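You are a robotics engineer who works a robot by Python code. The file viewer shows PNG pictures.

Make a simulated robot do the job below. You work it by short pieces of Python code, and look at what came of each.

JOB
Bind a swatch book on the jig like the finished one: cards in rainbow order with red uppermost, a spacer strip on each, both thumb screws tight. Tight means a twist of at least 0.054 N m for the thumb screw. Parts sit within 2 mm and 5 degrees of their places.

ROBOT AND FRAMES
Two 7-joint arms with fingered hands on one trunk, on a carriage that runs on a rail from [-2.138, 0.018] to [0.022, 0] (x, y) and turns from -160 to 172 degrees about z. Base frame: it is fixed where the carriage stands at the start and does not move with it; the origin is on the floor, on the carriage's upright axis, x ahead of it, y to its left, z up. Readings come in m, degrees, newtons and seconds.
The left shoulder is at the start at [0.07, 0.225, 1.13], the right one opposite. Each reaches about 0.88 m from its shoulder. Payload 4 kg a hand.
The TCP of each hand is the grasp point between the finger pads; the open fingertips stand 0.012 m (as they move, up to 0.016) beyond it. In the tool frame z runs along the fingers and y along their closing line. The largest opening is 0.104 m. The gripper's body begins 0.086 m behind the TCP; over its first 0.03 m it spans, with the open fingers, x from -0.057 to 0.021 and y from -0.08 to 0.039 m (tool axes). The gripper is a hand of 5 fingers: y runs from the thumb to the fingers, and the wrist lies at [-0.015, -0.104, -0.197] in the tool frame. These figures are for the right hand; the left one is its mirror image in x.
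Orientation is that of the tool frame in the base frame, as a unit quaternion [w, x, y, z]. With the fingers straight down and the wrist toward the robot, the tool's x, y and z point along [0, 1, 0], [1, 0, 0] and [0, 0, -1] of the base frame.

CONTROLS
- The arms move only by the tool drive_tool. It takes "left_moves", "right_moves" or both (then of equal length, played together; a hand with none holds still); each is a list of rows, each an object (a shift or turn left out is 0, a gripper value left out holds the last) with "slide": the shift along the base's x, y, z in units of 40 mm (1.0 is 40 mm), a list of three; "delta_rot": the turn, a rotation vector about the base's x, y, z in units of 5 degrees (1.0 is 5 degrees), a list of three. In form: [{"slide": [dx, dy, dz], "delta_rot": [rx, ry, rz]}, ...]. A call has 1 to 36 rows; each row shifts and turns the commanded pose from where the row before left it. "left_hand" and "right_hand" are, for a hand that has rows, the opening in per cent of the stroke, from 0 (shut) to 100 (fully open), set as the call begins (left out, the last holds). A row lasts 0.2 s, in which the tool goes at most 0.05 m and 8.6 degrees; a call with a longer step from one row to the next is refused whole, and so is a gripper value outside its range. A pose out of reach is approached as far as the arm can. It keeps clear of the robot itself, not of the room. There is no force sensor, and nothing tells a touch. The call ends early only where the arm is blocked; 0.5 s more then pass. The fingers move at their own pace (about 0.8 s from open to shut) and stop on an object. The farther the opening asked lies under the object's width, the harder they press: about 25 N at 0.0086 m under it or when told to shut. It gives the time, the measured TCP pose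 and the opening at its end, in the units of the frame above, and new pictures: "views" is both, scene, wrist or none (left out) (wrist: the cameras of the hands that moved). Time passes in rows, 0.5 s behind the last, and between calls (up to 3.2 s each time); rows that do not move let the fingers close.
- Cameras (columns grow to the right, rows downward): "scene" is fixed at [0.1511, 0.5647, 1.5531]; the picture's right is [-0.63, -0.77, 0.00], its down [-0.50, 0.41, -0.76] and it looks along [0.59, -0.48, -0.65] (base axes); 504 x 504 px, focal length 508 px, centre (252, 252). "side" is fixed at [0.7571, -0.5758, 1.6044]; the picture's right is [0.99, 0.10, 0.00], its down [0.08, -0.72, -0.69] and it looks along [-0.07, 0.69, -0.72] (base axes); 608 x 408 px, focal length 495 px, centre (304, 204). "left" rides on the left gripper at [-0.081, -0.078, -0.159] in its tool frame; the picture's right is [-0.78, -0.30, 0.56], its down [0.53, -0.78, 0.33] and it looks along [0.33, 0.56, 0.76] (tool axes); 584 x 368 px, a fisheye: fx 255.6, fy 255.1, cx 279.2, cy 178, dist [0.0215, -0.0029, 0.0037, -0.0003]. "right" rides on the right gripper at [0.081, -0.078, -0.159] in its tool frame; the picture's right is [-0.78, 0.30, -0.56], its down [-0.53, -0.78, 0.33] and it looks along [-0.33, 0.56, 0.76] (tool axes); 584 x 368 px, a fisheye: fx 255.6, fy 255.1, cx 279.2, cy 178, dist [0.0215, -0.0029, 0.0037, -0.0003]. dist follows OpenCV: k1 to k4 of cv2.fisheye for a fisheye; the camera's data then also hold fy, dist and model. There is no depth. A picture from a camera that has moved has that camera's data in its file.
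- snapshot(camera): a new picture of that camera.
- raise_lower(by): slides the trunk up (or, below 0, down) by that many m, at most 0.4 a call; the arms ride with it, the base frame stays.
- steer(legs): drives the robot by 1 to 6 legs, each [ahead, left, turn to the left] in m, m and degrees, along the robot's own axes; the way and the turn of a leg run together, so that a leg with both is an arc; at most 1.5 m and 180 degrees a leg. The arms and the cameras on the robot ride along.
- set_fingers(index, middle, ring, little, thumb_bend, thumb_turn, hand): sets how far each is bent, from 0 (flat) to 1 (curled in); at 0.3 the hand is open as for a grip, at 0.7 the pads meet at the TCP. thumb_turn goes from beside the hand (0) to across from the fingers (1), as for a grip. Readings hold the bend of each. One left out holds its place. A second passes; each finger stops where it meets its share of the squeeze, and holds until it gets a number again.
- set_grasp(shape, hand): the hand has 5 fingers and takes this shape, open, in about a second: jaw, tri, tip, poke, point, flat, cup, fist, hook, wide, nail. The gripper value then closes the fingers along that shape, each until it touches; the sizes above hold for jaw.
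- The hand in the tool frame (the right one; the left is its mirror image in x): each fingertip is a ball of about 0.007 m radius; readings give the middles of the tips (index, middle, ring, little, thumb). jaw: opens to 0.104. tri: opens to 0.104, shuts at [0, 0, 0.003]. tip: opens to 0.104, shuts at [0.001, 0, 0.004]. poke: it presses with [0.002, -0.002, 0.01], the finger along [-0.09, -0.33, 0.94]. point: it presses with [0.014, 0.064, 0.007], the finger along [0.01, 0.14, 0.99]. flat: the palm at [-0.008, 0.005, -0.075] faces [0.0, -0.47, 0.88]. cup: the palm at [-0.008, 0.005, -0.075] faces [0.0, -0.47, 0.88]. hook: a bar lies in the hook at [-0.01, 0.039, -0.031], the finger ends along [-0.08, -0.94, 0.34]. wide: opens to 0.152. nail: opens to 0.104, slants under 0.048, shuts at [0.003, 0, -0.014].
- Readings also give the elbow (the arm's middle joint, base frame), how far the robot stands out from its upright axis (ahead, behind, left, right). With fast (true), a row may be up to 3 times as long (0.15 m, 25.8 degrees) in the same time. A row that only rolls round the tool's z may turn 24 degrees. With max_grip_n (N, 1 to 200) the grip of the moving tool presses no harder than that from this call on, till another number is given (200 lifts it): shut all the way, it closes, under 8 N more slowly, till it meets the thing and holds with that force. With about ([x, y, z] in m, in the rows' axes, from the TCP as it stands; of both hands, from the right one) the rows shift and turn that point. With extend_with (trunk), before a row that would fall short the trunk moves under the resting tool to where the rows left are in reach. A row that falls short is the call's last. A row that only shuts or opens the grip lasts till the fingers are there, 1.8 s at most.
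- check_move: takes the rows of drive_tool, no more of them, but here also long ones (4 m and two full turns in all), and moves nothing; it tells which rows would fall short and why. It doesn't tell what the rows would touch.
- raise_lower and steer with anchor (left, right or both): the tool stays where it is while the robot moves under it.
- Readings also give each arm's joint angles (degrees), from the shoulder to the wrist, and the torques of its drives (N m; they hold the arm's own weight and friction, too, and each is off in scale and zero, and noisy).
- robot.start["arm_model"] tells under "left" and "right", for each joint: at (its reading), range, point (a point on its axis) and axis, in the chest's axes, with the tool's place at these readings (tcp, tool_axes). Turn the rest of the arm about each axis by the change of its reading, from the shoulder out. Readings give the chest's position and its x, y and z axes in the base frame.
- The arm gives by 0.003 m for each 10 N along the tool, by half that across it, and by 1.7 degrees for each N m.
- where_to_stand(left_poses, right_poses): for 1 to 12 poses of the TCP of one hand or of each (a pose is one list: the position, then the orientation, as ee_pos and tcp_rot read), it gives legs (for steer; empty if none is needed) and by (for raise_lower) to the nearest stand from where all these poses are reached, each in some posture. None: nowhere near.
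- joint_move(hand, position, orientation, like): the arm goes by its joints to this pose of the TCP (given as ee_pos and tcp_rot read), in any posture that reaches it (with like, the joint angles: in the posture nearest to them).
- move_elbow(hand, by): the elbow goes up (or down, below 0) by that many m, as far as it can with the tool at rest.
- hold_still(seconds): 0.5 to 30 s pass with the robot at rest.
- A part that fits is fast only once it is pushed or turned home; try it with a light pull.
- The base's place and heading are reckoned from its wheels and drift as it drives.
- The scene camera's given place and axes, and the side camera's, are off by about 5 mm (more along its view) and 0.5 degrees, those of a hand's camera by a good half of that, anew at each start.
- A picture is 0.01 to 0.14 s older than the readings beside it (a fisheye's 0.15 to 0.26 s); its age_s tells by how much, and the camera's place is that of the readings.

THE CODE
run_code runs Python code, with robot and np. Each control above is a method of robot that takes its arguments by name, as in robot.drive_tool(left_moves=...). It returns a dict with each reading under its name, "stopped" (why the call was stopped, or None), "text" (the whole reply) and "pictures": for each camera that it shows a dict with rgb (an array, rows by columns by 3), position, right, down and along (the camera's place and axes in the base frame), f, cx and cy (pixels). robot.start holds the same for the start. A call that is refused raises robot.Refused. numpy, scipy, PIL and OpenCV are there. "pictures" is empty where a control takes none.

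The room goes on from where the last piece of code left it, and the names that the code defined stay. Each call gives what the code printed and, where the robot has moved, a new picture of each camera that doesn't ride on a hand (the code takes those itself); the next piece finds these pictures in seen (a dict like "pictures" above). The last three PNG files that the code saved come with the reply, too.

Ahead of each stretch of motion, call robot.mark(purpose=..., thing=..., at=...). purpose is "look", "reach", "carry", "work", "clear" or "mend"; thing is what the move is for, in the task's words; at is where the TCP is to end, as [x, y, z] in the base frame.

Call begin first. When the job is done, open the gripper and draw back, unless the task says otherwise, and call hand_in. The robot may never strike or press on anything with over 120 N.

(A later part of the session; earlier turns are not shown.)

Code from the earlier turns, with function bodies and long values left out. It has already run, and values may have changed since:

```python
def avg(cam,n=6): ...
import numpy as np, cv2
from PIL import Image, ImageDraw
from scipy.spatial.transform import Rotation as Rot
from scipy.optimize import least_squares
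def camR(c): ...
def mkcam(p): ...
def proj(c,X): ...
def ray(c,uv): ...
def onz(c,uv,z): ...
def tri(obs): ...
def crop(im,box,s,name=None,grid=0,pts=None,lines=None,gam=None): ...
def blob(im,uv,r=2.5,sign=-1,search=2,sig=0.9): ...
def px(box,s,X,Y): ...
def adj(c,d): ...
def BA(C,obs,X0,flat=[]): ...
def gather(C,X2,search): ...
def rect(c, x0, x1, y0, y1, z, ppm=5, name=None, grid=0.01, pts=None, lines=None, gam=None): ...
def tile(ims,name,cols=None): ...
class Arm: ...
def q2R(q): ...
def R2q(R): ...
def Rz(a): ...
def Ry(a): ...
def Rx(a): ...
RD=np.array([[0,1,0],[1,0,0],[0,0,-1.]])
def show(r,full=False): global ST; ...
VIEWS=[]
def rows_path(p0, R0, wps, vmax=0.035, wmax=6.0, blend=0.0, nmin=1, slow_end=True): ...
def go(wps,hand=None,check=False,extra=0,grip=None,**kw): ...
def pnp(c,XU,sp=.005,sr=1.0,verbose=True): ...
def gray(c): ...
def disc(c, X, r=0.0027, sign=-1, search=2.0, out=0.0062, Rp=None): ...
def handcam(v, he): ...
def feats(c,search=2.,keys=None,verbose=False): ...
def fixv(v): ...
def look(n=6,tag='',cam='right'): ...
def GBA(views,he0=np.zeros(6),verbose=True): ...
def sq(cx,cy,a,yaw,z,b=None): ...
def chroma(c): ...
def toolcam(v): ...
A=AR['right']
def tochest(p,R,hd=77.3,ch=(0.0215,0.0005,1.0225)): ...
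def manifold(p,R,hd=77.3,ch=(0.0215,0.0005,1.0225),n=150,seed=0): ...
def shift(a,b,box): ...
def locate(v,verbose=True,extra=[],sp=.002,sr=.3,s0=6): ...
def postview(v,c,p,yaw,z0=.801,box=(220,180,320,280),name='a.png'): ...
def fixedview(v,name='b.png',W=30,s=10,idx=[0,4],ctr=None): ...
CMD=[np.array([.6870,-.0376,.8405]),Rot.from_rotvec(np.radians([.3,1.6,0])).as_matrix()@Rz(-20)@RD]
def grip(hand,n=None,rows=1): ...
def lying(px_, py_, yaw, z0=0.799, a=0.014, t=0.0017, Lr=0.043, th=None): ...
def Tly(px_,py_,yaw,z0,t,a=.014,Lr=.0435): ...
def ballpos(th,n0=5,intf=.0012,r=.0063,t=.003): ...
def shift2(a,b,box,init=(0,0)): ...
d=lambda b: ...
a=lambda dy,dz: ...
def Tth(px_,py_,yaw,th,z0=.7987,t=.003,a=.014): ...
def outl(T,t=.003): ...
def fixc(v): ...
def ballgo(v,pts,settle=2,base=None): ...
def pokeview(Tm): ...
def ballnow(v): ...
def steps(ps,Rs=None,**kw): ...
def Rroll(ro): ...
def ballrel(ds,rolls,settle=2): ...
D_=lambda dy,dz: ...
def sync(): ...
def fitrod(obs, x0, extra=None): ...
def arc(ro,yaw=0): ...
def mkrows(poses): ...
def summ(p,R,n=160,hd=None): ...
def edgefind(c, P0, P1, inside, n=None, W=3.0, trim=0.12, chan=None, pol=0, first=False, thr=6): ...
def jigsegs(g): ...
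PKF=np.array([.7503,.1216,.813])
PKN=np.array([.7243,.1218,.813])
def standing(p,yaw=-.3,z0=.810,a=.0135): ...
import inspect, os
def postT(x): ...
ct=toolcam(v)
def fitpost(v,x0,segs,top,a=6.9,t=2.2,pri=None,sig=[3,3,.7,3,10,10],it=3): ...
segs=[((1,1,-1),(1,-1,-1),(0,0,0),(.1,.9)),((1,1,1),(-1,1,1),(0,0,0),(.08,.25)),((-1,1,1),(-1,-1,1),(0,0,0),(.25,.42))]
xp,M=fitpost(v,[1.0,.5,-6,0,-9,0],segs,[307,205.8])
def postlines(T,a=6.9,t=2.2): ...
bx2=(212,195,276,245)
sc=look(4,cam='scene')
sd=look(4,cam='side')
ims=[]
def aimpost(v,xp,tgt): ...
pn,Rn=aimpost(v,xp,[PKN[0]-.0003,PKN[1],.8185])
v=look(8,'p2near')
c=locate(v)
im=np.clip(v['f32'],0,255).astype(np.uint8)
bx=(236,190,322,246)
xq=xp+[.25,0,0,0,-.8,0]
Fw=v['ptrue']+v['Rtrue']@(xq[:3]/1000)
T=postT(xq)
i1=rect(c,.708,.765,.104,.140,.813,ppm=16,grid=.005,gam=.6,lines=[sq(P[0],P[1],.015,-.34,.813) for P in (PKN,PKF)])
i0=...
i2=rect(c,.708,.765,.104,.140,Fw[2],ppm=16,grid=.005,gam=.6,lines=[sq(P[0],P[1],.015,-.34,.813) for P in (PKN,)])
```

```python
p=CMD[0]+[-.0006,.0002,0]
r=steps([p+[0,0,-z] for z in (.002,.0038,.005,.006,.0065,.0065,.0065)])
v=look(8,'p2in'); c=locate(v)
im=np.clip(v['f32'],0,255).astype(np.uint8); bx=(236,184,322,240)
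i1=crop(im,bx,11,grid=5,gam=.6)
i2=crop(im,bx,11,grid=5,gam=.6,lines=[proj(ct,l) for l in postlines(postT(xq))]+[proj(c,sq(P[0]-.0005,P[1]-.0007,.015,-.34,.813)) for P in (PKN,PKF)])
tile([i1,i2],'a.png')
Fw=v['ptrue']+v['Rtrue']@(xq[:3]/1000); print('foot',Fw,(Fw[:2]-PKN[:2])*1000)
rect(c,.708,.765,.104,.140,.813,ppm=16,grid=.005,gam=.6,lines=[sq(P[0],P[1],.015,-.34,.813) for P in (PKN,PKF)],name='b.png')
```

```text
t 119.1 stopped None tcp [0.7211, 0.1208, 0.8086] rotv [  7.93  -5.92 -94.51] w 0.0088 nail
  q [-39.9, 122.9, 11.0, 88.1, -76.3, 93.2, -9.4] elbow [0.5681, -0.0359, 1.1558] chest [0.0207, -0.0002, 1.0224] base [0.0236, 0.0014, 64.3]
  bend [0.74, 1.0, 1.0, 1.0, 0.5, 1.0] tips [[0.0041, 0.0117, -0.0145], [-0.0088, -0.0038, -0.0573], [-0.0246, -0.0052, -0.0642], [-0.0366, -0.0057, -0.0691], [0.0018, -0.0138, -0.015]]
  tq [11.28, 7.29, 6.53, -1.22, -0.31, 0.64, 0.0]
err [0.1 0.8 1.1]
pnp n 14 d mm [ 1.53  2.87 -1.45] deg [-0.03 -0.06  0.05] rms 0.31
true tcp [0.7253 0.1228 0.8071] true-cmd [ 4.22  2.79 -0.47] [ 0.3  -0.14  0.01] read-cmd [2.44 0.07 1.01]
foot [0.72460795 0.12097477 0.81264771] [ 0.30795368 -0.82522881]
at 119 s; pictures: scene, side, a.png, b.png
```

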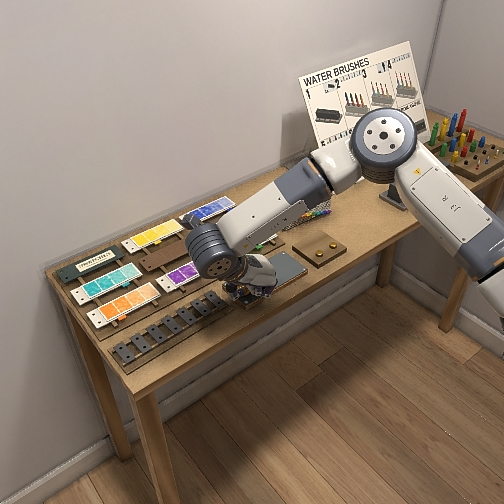

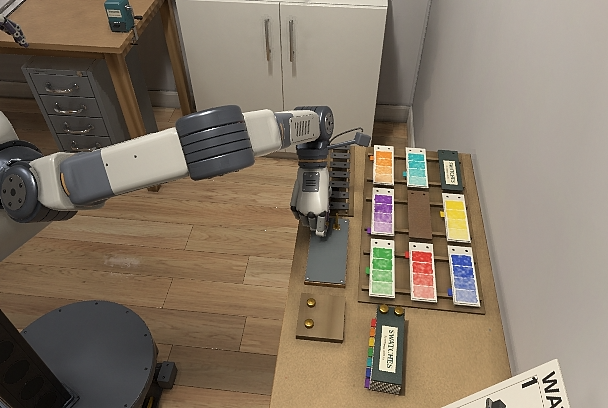

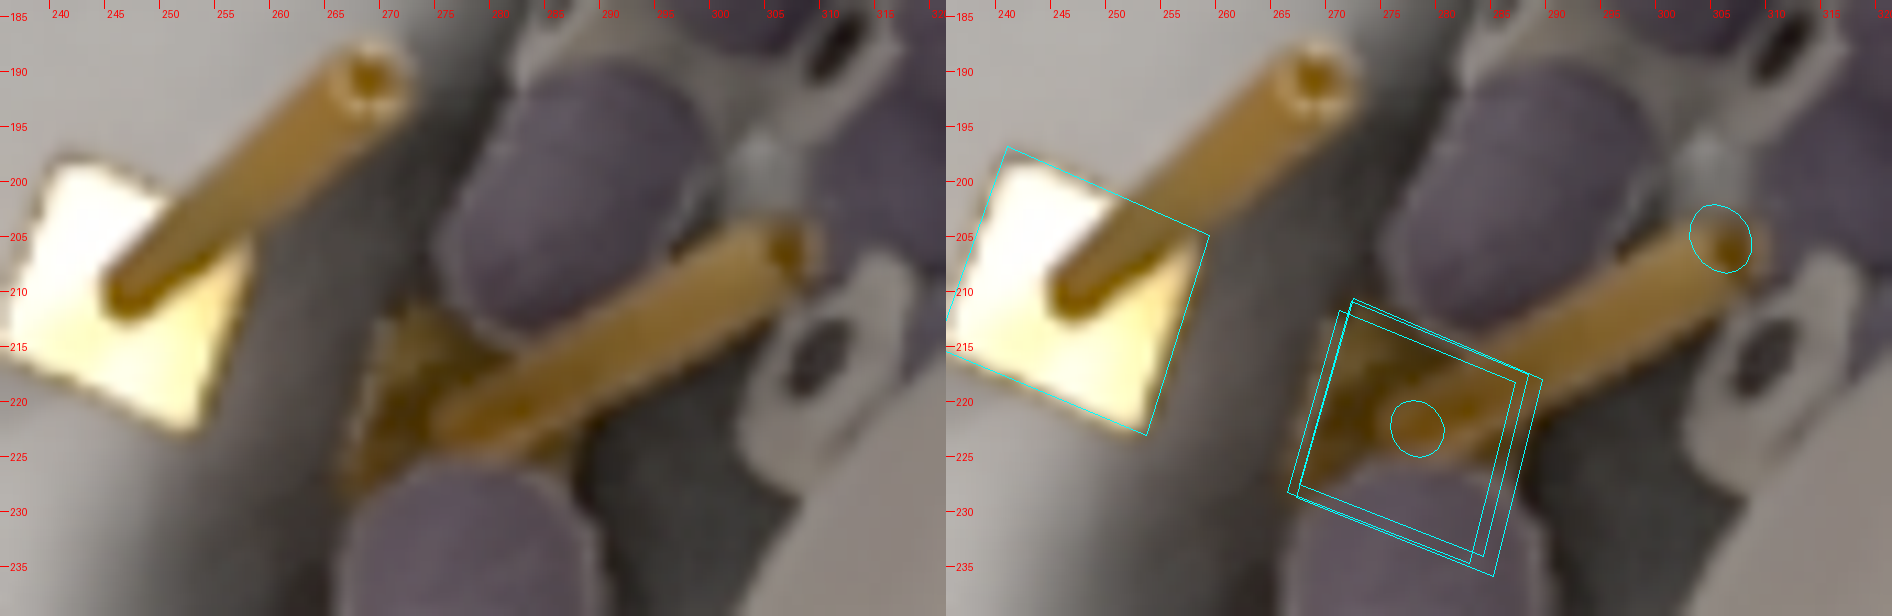

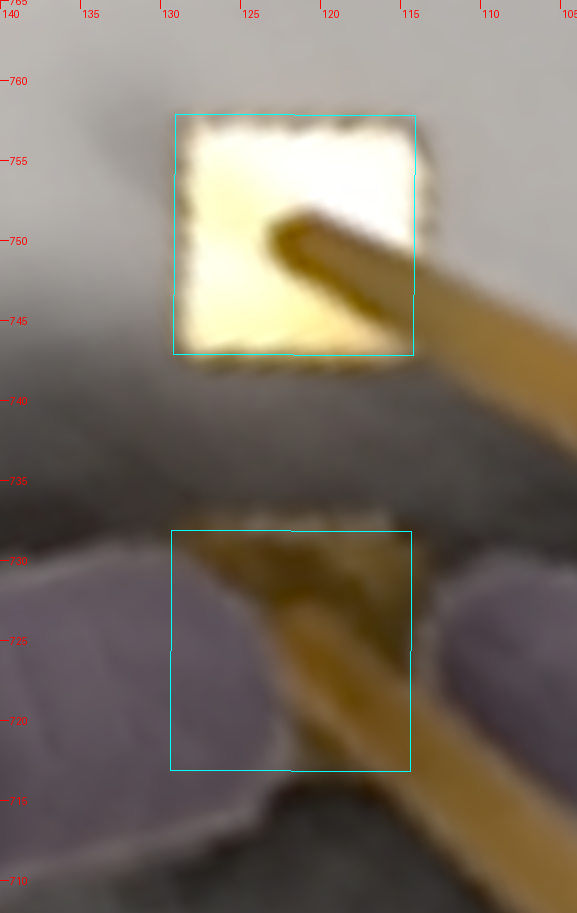

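```python
p=CMD[0].copy()
r=steps([p+[-.0008,0,0],p+[-.0015,0,0],p+[-.0015,0,0],p+[-.0015,0,0],p+[-.0015,0,0]])
def pk(tag):
    global v,c
    v=look(8,tag); c=locate(v)
    im=np.clip(v['f32'],0,255).astype(np.uint8); bx=(236,184,322,240)
    i1=crop(im,bx,11,grid=5,gam=.6)
    i2=rect(c,.708,.765,.104,.140,.813,ppm=11,grid=.005,gam=.6,lines=[sq(P[0]-.0005,P[1]-.0007,.015,-.34,.813) for P in (PKN,PKF)])
    tile([i1,i2],'a.png')
pk('p2in2')
```

```text
t 120.2 stopped None tcp [0.7192, 0.1202, 0.8087] rotv [  8.02  -5.83 -94.51] w 0.009 nail
  q [-39.8, 122.9, 10.9, 88.5, -76.3, 93.2, -9.0] elbow [0.5681, -0.0359, 1.1558] chest [0.0206, -0.0002, 1.0224] base [0.0236, 0.0014, 64.3]
  bend [0.74, 1.0, 1.0, 1.0, 0.5, 1.0] tips [[0.0041, 0.0117, -0.0145], [-0.0088, -0.0038, -0.0573], [-0.025, -0.0055, -0.0645], [-0.0366, -0.0057, -0.0691], [0.0018, -0.0138, -0.015]]
  tq [10.0, 6.76, 7.2, -1.07, -0.19, 0.67, -0.21]
err [-0.3  0.2  1.2]
pnp n 14 d mm [ 1.59  3.42 -1.32] deg [ 0.12 -0.05  0.01] rms 0.26
true tcp [0.7231 0.1233 0.8068] true-cmd [ 3.56  3.29 -0.78] [ 0.31 -0.17 -0.  ] read-cmd [ 1.8  -0.48  0.74]
at 120 s; pictures: scene, side, a.png
```

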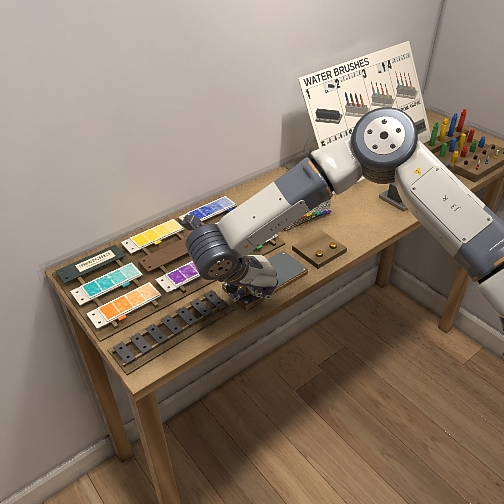

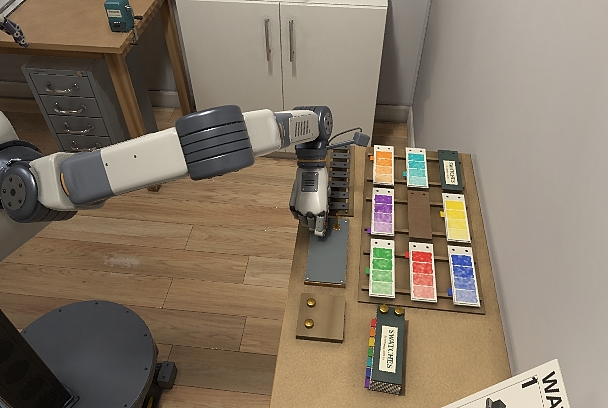

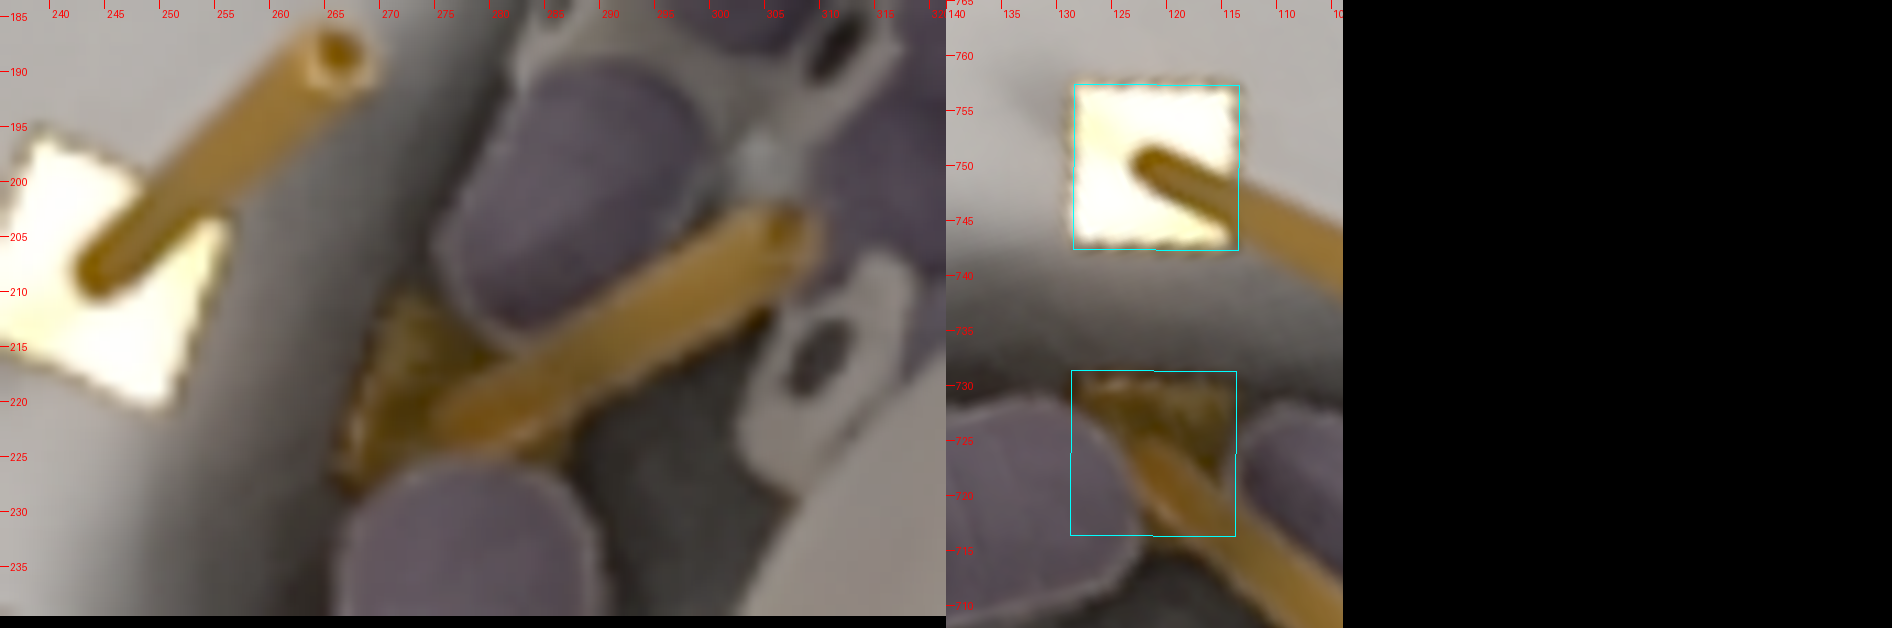

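```python
ims=[]
for tg in ('p2over','p2in','p2in2'):
    vv=[x for x in VIEWS if x['tag']==tg][-1]; cc=dict(vv['pnp']); cc['rgb']=np.clip(vv['f32'],0,255).astype(np.uint8)
    ims.append(rect(cc,.710,.762,.108,.135,.813,ppm=20,grid=.002,gam=.6))
tile(ims,'a.png')
for z in (.8535,.855,.8565): print(z,onz(c,[306.9,205.3],z),onz(c,[278,222.3],z-.0405))
print(onz(c,[266.2,188.7],.8535),onz(c,[244.8,208],.813))
```

```text
0.8535 [0.72204326 0.12038781 0.8535    ] [0.72260825 0.12127951 0.813     ]
0.855 [0.72277939 0.12121749 0.855     ] [0.72316106 0.12190027 0.8145    ]
0.8565 [0.72351553 0.12204717 0.8565    ] [0.72371386 0.12252104 0.816     ]
[0.74985121 0.12137909 0.8535    ] [0.74988505 0.12093044 0.813     ]
at 120 s; pictures: a.png
```

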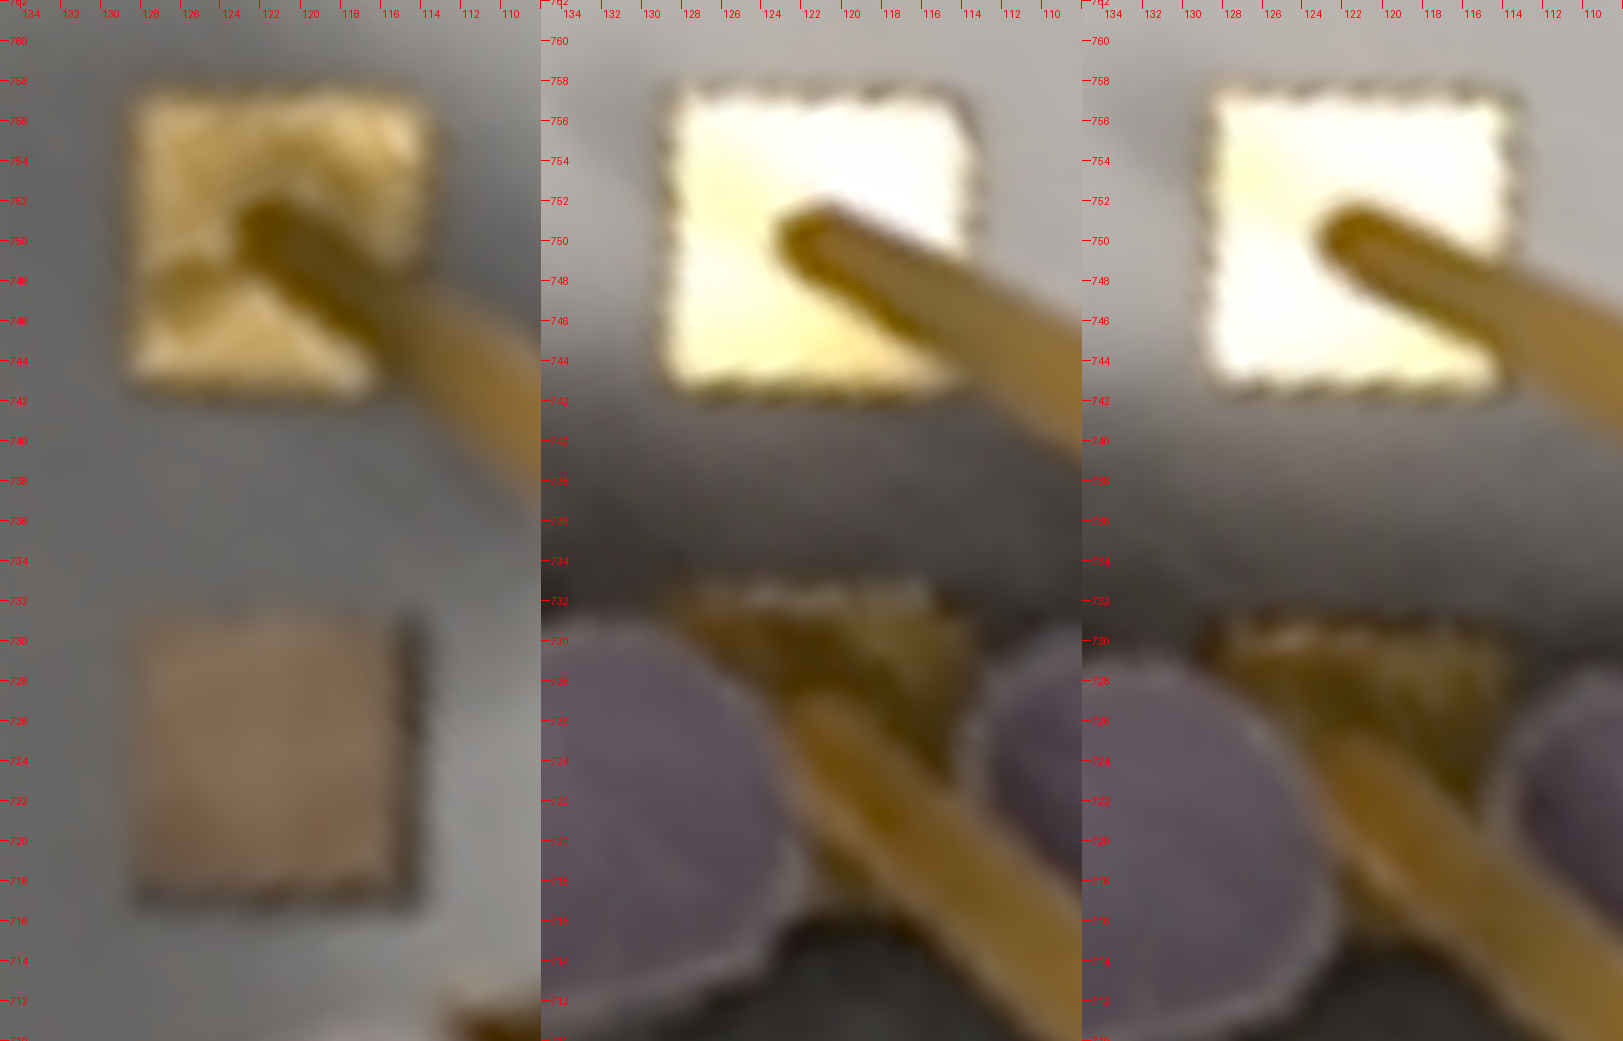

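```python
robot.mark(purpose='clear',thing='second binding post',at=[0.72,0.12,0.87])
r=grip(20,rows=3)
pk('p2rel')
cc=dict(c); cc['rgb']=np.clip(v['f32'],0,255).astype(np.uint8)
rect(cc,.710,.762,.108,.135,.813,ppm=20,grid=.002,gam=.6,name='b.png')
```

```text
t 121.6 stopped None tcp [0.7192, 0.1201, 0.8084] rotv [  7.93  -5.92 -94.51] w 0.0201 nail
  q [-39.9, 122.9, 11.0, 88.5, -76.2, 93.2, -9.0] elbow [0.5681, -0.0359, 1.1558] chest [0.0207, -0.0002, 1.0224] base [0.0236, 0.0014, 64.3]
  bend [0.72, 1.0, 1.0, 1.0, 0.5, 1.0] tips [[0.0032, 0.0165, -0.0144], [-0.0088, -0.0038, -0.0573], [-0.025, -0.0055, -0.0645], [-0.0366, -0.0057, -0.0691], [0.0022, -0.0181, -0.0146]]
  tq [10.35, 7.37, 6.96, -0.96, -0.26, 0.68, -0.04]
pnp n 14 d mm [ 1.66  3.3  -1.48] deg [ 0.12 -0.02  0.01] rms 0.26
true tcp [0.7231 0.1232 0.8063] true-cmd [ 3.54  3.19 -1.2 ] [ 0.22 -0.13  0.01] read-cmd [ 1.8  -0.46  0.45]
at 122 s; pictures: scene, side, a.png, b.png
```

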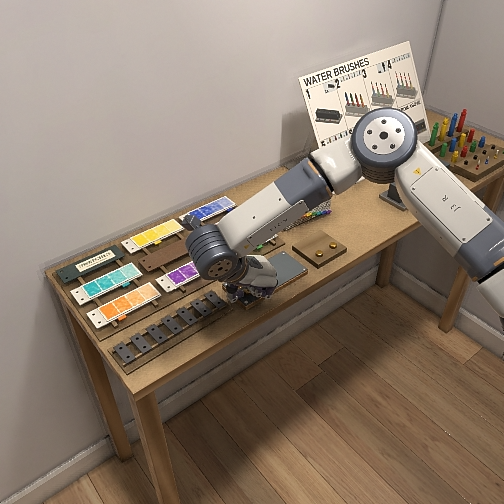

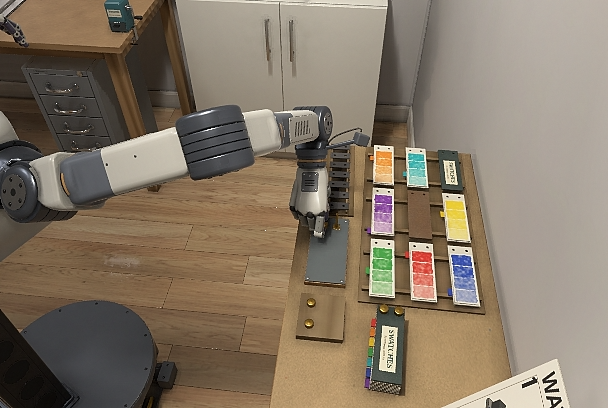

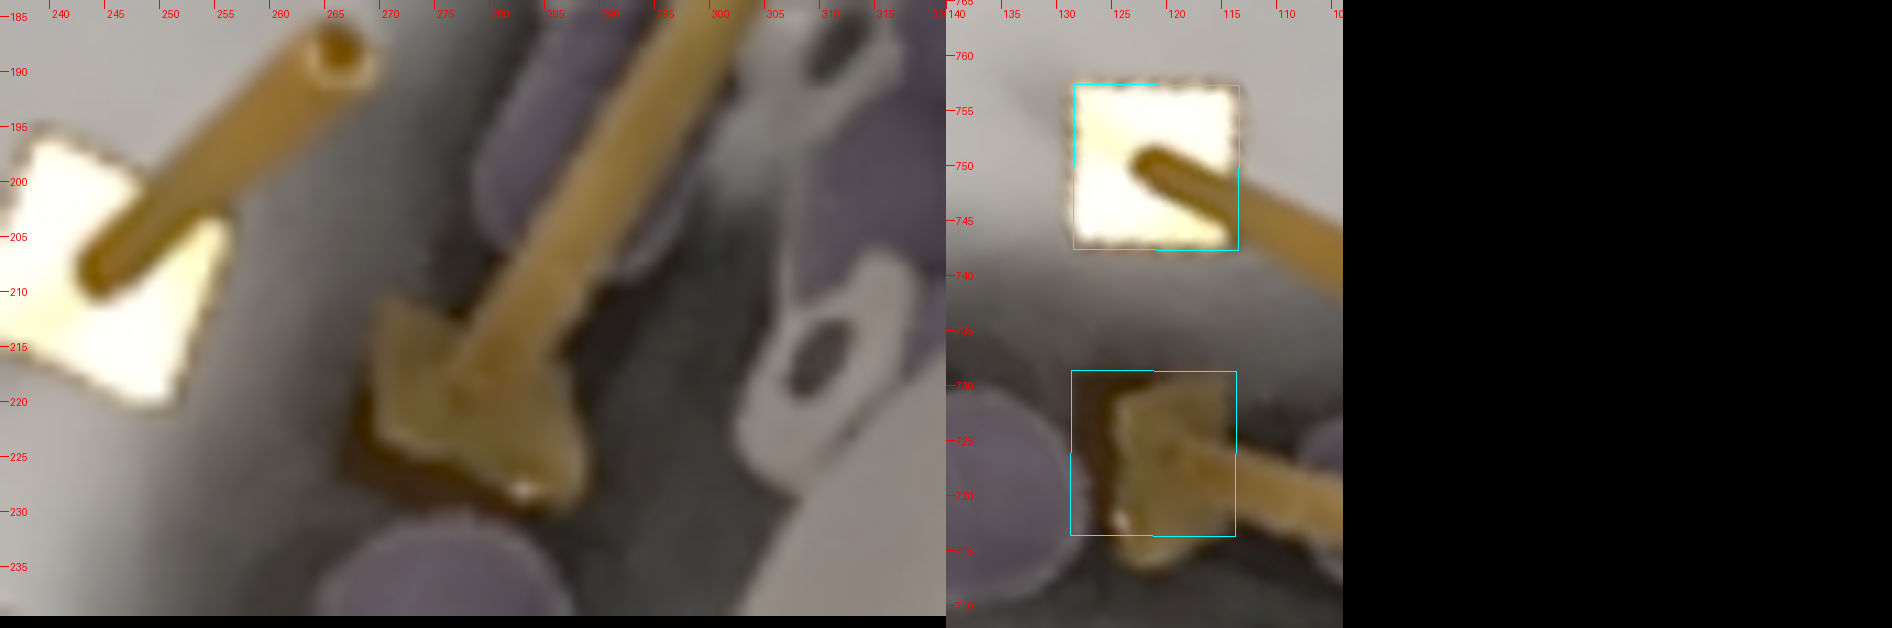

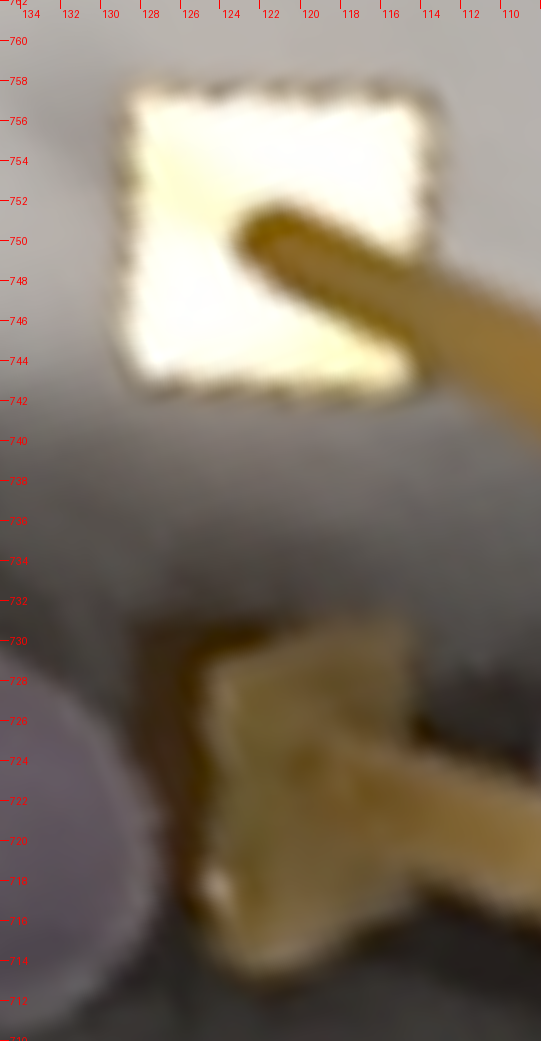

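```python
v=look(8,'p2rel2'); c=locate(v)
im=np.clip(v['f32'],0,255).astype(np.uint8); bx=(236,150,346,246)
crop(im,bx,11,'a.png',grid=5,gam=.6)
sc=look(4,cam='scene'); sd=look(4,cam='side'); ims=[]
for x in (sc,sd):
    u=proj(x,[.724,.115,.825]); W=24
    ims.append(crop(x['rgb'],(u[0]-W,u[1]-W,u[0]+W,u[1]+W),16,grid=10,gam=.7))
tile(ims,'b.png')
```

```text
pnp n 13 d mm [ 1.64  3.27 -1.49] deg [ 0.13 -0.03  0.01] rms 0.26
true tcp [0.7231 0.1232 0.8063] true-cmd [ 3.54  3.19 -1.22] [ 0.23 -0.14  0.01] read-cmd [ 1.8  -0.46  0.45]
at 122 s; pictures: a.png, b.png
```

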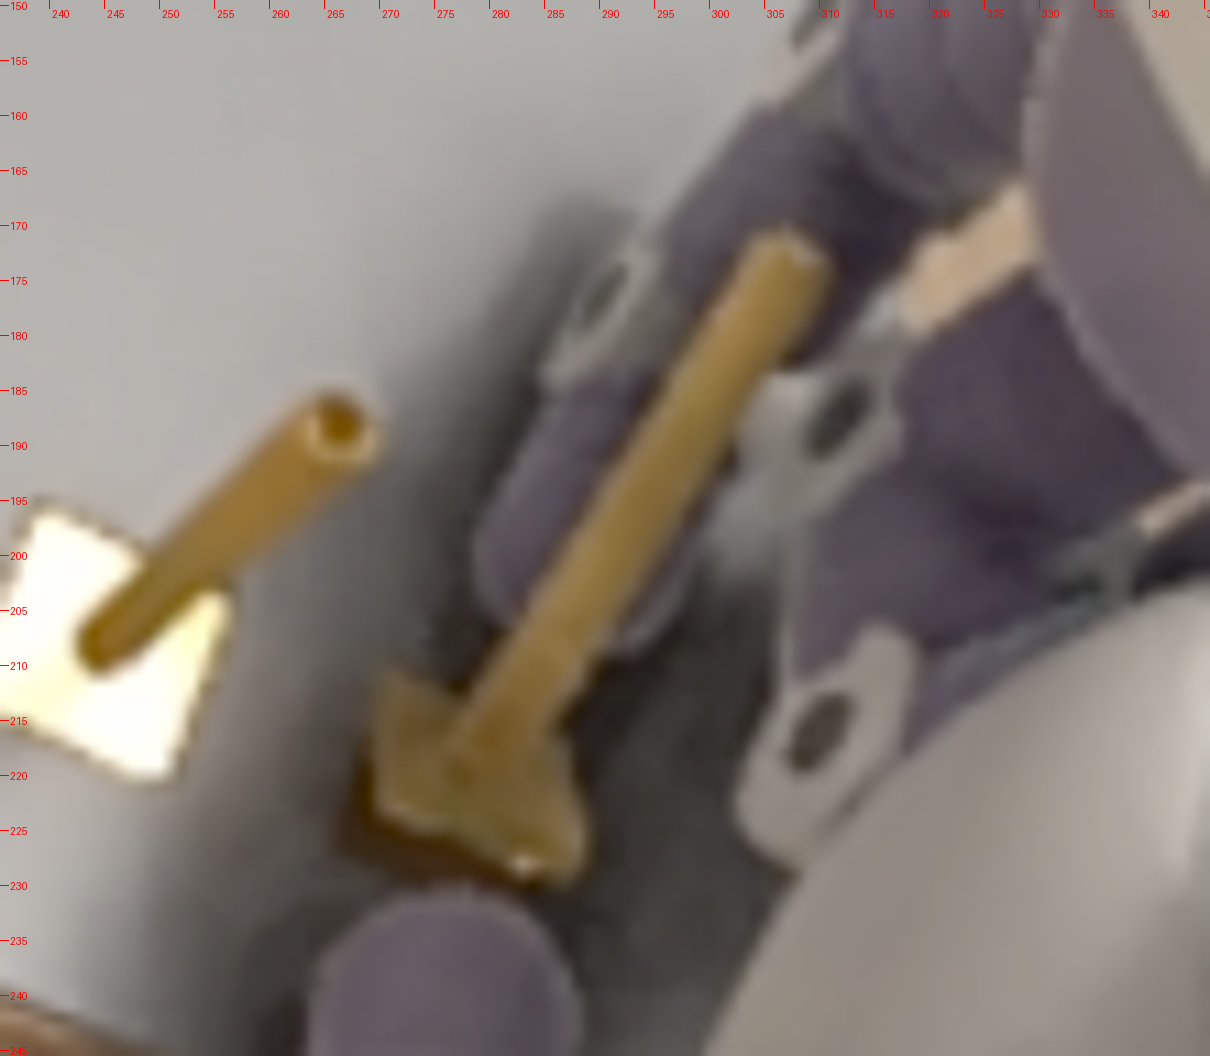

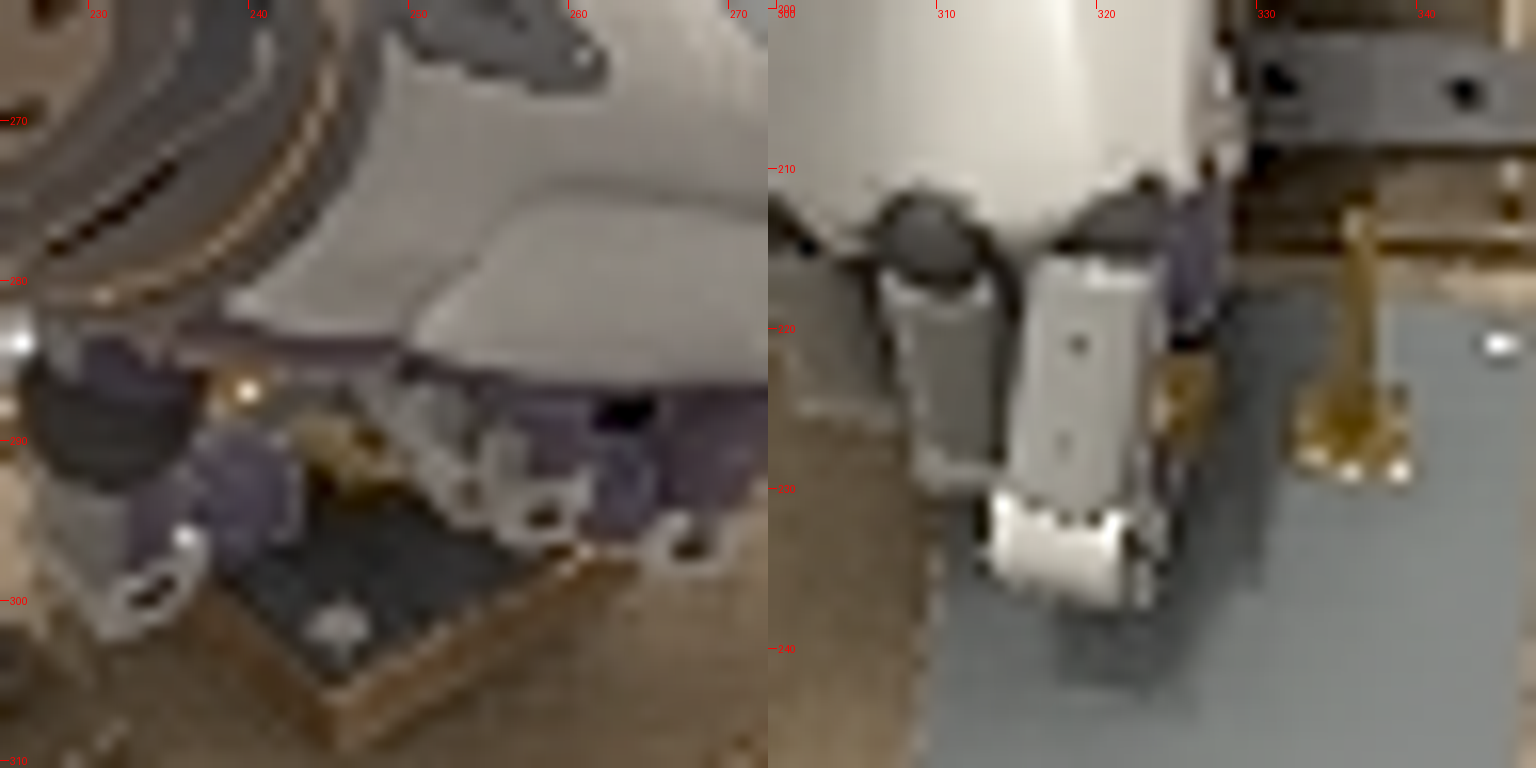

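```python
def postW(x):
    # x: foot bottom centre in world mm, rotvec deg (world)
    Rm=Rot.from_rotvec(np.radians(x[3:])).as_matrix()
    return lambda P: (np.asarray(P,float)@Rm.T+np.array(x[:3]))/1000
def linesW(T,a=7.1,t=3):
    top=np.array([[a,a,t],[a,-a,t],[-a,-a,t],[-a,a,t],[a,a,t]]); bot=top*[1,1,0]
    th=np.linspace(0,2*np.pi,17); cir=np.stack([2*np.cos(th),2*np.sin(th),0*th],1)
    return [T(top),T(bot),T(cir+[0,0,t]),T(cir+[0,0,43.5])]
a_=7.1
def f(x):
    T=postW(x)
    return np.r_[(proj(c,T([0,0,43.5]))-[307.2,172.8])/.5,(proj(c,T([a_,a_,0]))-[269.2,223.6])/.6,(proj(c,T([-a_,a_,0]))-[286.6,230.6])/.7,(proj(c,T([-a_,a_,3]))-[289.3,226.5])/.7,(proj(c,T([a_,-a_,3]))-[270.5,210.6])/.7,(T([0,-a_,0])[2]*1000-810)/.7]
o=least_squares(f,[723.8,120,814,35,0,0]); print(o.x.round(2),o.fun.round(1)); T=postW(o.x)
print('pivot edge',T([[a_,-a_,0],[-a_,-a_,0]]),'top',T([0,0,43.5]))
tips=v['ptrue']+(v['tips'][[0,4]]+[-.0013,.002,0])@v['Rtrue'].T; print(tips)
ax=T([0,0,1000])-T([0,0,0]); d=tips[0]-T([0,0,0]); print('along',d@ax,'perp',d-ax*(d@ax),np.linalg.norm(d-ax*(d@ax)))
crop(im,bx,11,'a.png',grid=5,gam=.6,lines=[proj(c,l) for l in linesW(T)]+[proj(c,sq(P[0]-.0005,P[1]-.0007,.015,-.34,.813)) for P in (PKN,PKF)],pts=proj(c,tips))
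```

```text
[723.66 121.56 814.25  38.5    1.17  -0.32] [ 0.  -0.4  0.2  0.   0.5 -0.2 -0.5  1.3 -0.1 -0.7 -0.2]
pivot edge [[0.7306731  0.11601397 0.809684  ]
 [0.71647618 0.1159934  0.80997873]] top [0.72440413 0.09447977 0.84828514]
[[0.72123062 0.10434454 0.82028872]
 [0.72294179 0.13890043 0.82136686]]
along 0.015399923696285041 perp [-0.00269174 -0.00762853 -0.00601082] 0.010078190510557883
at 122 s; pictures: a.png
```

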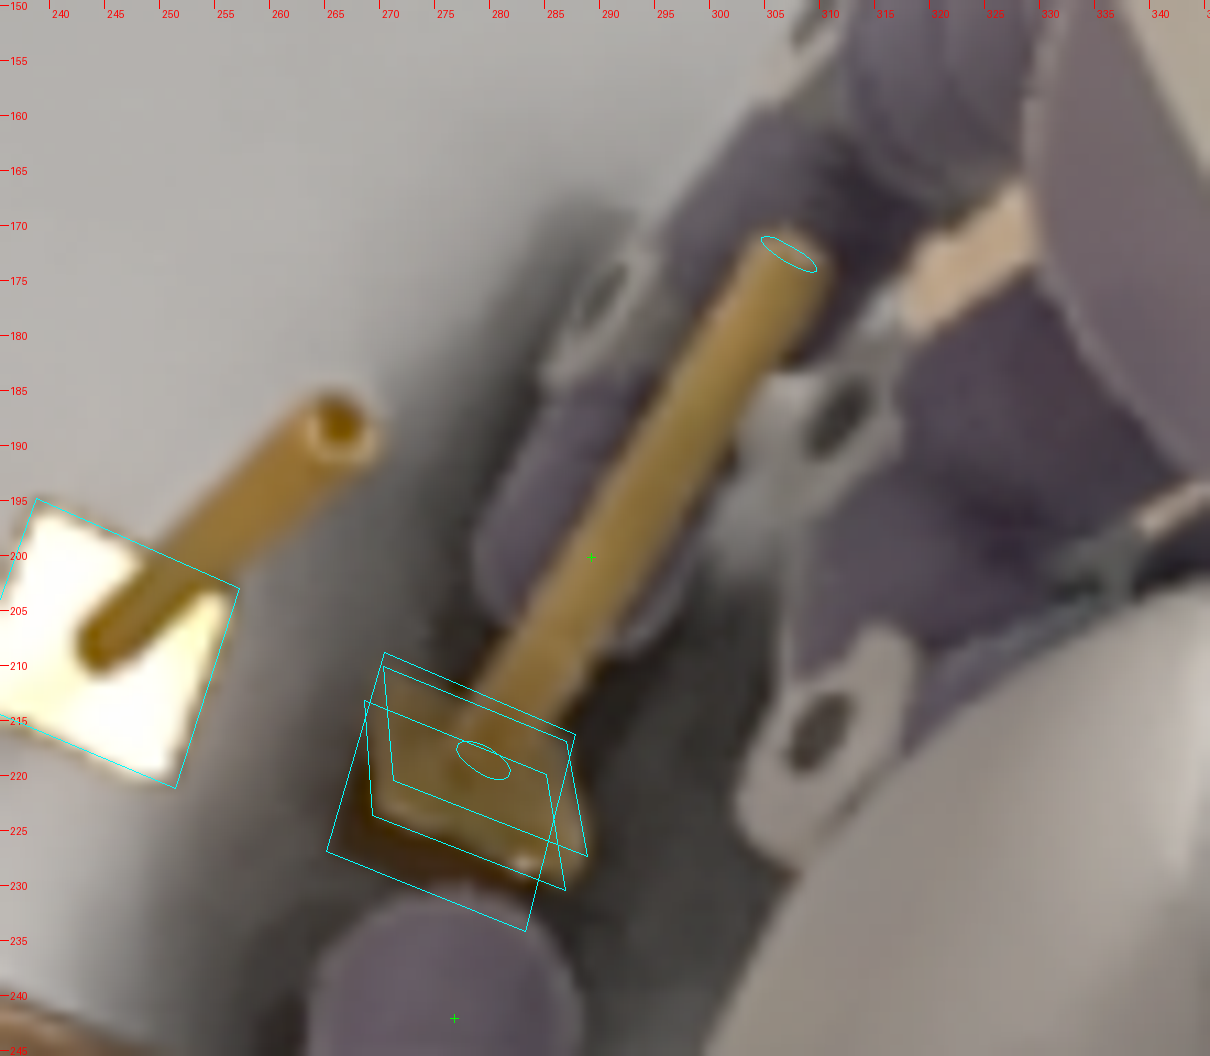

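```python
robot.mark(purpose='mend',thing='second binding post',at=[0.7245,0.127,0.807])
p=CMD[0].copy(); d=np.array([.0015,.0038,.0007])
r=steps([p+d*s for s in (.2,.4,.6,.8,1,1,1,1)])
v=look(8,'p2push'); c=locate(v)
def pk2():
    im=np.clip(v['f32'],0,255).astype(np.uint8); bx=(232,165,332,246)
    i1=crop(im,bx,11,grid=5,gam=.6); cc=dict(c); cc['rgb']=im
    i2=rect(cc,.712,.760,.106,.138,.813,ppm=18,grid=.002,gam=.6,lines=[sq(P[0]-.0005,P[1]-.0007,.015,-.34,.813) for P in (PKN,PKF)])
    tile([i1,i2],'a.png')
pk2()
```

```text
t 123.3 stopped None tcp [0.7217, 0.1245, 0.8086] rotv [  7.93  -5.92 -94.51] w 0.0193 nail
  q [-40.7, 123.5, 11.5, 87.6, -75.8, 93.1, -9.3] elbow [0.5696, -0.0337, 1.1533] chest [0.0208, -0.0002, 1.0224] base [0.0236, 0.0014, 64.3]
  bend [0.72, 1.0, 1.0, 1.0, 0.5, 1.0] tips [[0.0032, 0.0169, -0.0138], [-0.0088, -0.0038, -0.0573], [-0.025, -0.0055, -0.0645], [-0.0366, -0.0057, -0.0691], [0.0022, -0.0181, -0.0146]]
  tq [11.6, 7.25, 6.99, -1.61, -0.54, 0.62, -0.03]
err [0.7 0.7 0.4]
pnp n 14 d mm [ 2.43  2.14 -2.39] deg [-0.06 -0.12 -0.02] rms 0.34
true tcp [0.7246 0.127  0.8072] true-cmd [ 3.55  3.17 -1.05] [ 0.27 -0.11  0.02] read-cmd [0.8  1.19 1.4 ]
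at 123 s; pictures: scene, side
```

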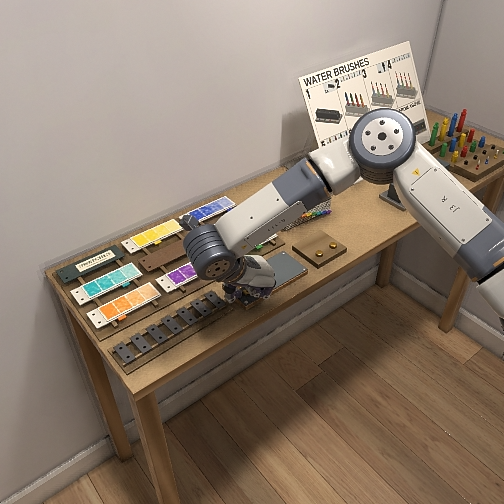

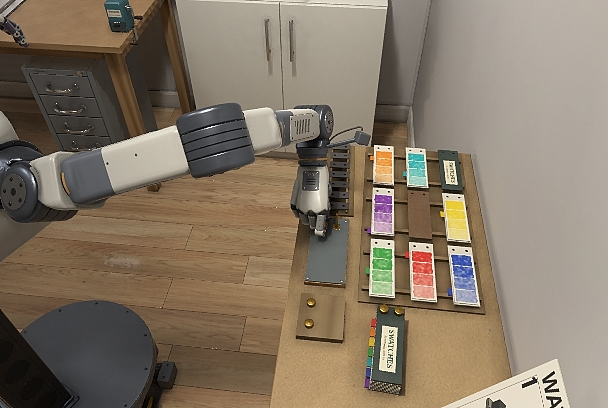

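```python
v=look(8,'p2push'); c=locate(v)
pk2()
print(os.path.getmtime('a.png'))
```

```text
pnp n 14 d mm [ 2.43  2.14 -2.39] deg [-0.06 -0.12 -0.02] rms 0.34
true tcp [0.7246 0.127  0.8072] true-cmd [ 3.55  3.17 -1.04] [ 0.27 -0.11  0.02] read-cmd [0.8  1.19 1.4 ]
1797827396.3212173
at 123 s; pictures: none, as the robot has not moved
```

```python
Image.open('a.png').save('c.png'); print(os.getcwd(), Image.open('c.png').size)
```

```text
/workdir/runs/start0 (2200, 891)
at 123 s; pictures: none, as the robot has not moved
```

```python
def pk2():
    im=np.clip(v['f32'],0,255).astype(np.uint8); bx=(232,165,332,246)
    i1=crop(im,bx,9,grid=5,gam=.6); cc=dict(c); cc['rgb']=im
    i2=rect(cc,.712,.760,.106,.138,.813,ppm=16,grid=.002,gam=.6,lines=[sq(P[0]-.0005,P[1]-.0007,.015,-.34,.813) for P in (PKN,PKF)])
    tile([i1,i2],'a.png')
pk2()
```

```text
at 123 s; pictures: a.png
```

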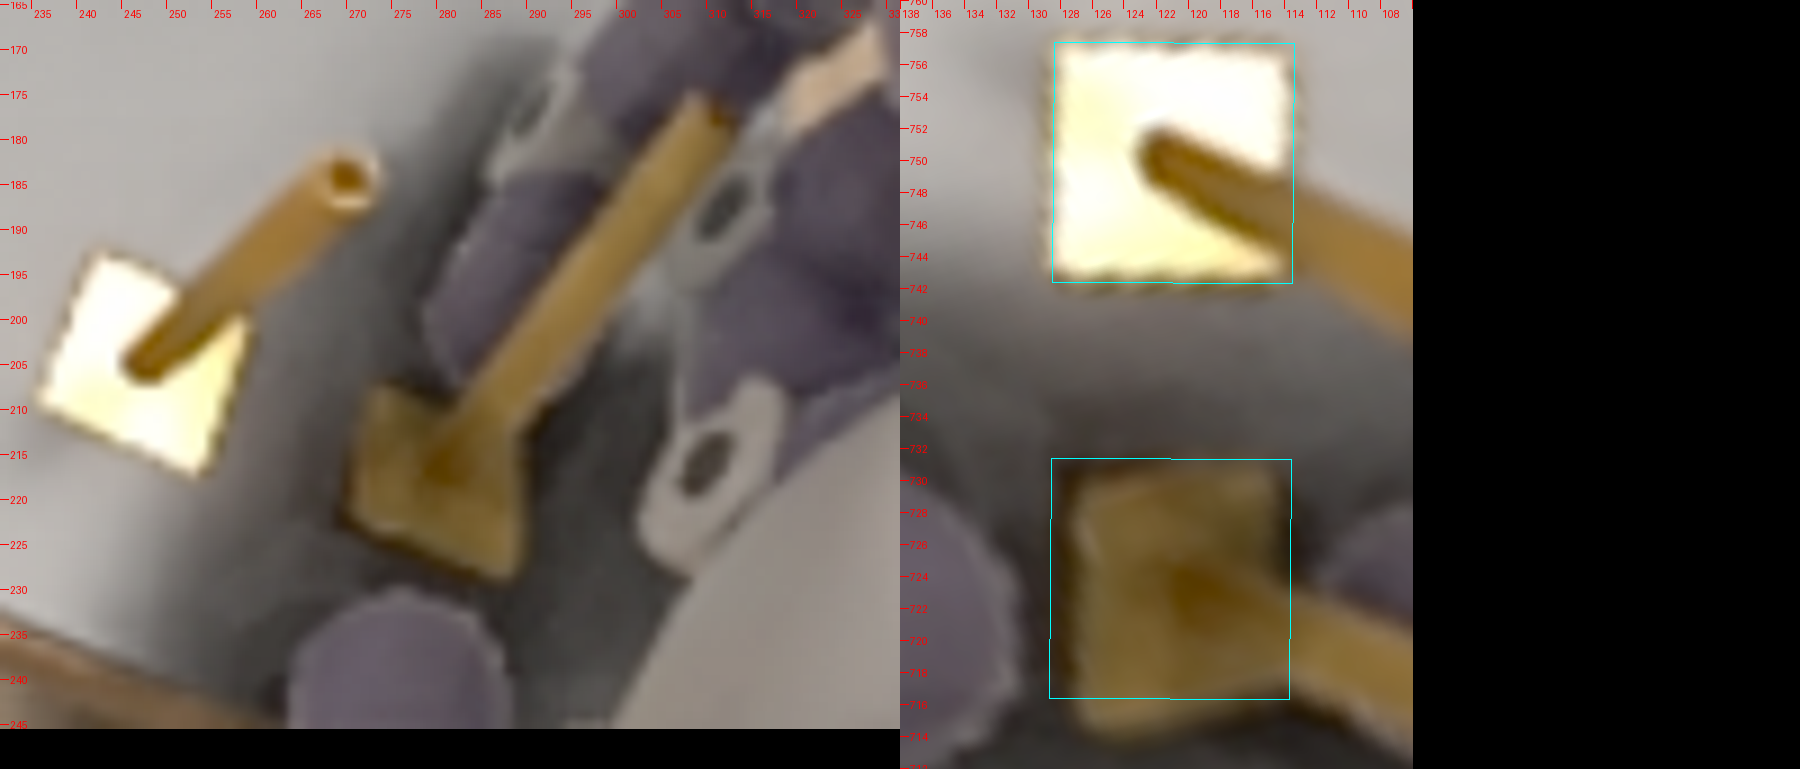

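```python
def fitlean(top,c1,c2,c3,c4,x0):
    def f(x):
        T=postW(x)
        return np.r_[(proj(c,T([0,0,43.5]))-top)/.5,(proj(c,T([a_,a_,0]))-c1)/.6,(proj(c,T([-a_,a_,0]))-c2)/.7,(proj(c,T([-a_,a_,3]))-c3)/.7,(proj(c,T([a_,-a_,3]))-c4)/.7,(T([0,-a_,0])[2]*1000-810)/.7]
    o=least_squares(f,x0); print(o.x.round(2),o.fun.round(1)); T=postW(o.x)
    print('pivot edge',T([[a_,-a_,0],[-a_,-a_,0]]),'top',T([0,0,43.5]))
    tips=v['ptrue']+(v['tips'][[0,4]]+[-.0013,.002,0])@v['Rtrue'].T; print(tips)
    ax=T([0,0,1000])-T([0,0,0]); d=tips[0]-T([0,0,0]); print('along',d@ax,'perp',d-ax*(d@ax),np.linalg.norm(d-ax*(d@ax)))
    im=np.clip(v['f32'],0,255).astype(np.uint8); bx=(250,165,332,246)
    crop(im,bx,11,'a.png',grid=5,gam=.6,lines=[proj(c,l) for l in linesW(T)]+[proj(c,sq(P[0]-.0005,P[1]-.0007,.015,-.34,.813)) for P in (PKN,PKF)],pts=proj(c,tips))
    return o.x
xl=fitlean([310.6,177.4],[270.2,221.9],[287.5,229.2],[289.9,225.5],[272.8,207.2],[723.8,120,814,30,0,0])
```

```text
[723.78 121.83 813.05  26.36   0.26   0.91] [ 0.  -0.3  0.4  0.5 -0.  -0.6 -0.5  1.2  0.1 -0.9 -0.1]
pivot edge [[0.73097881 0.11558683 0.80989216]
 [0.71678073 0.11535368 0.80990319]] top [0.72412516 0.10251866 0.85202671]
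[[0.72281373 0.10772505 0.82054483]
 [0.72445643 0.1426682  0.82225303]]
along 0.012970028572444158 perp [-0.00106762 -0.00834782 -0.00412675] 0.009373156585329761
at 123 s; pictures: a.png
```

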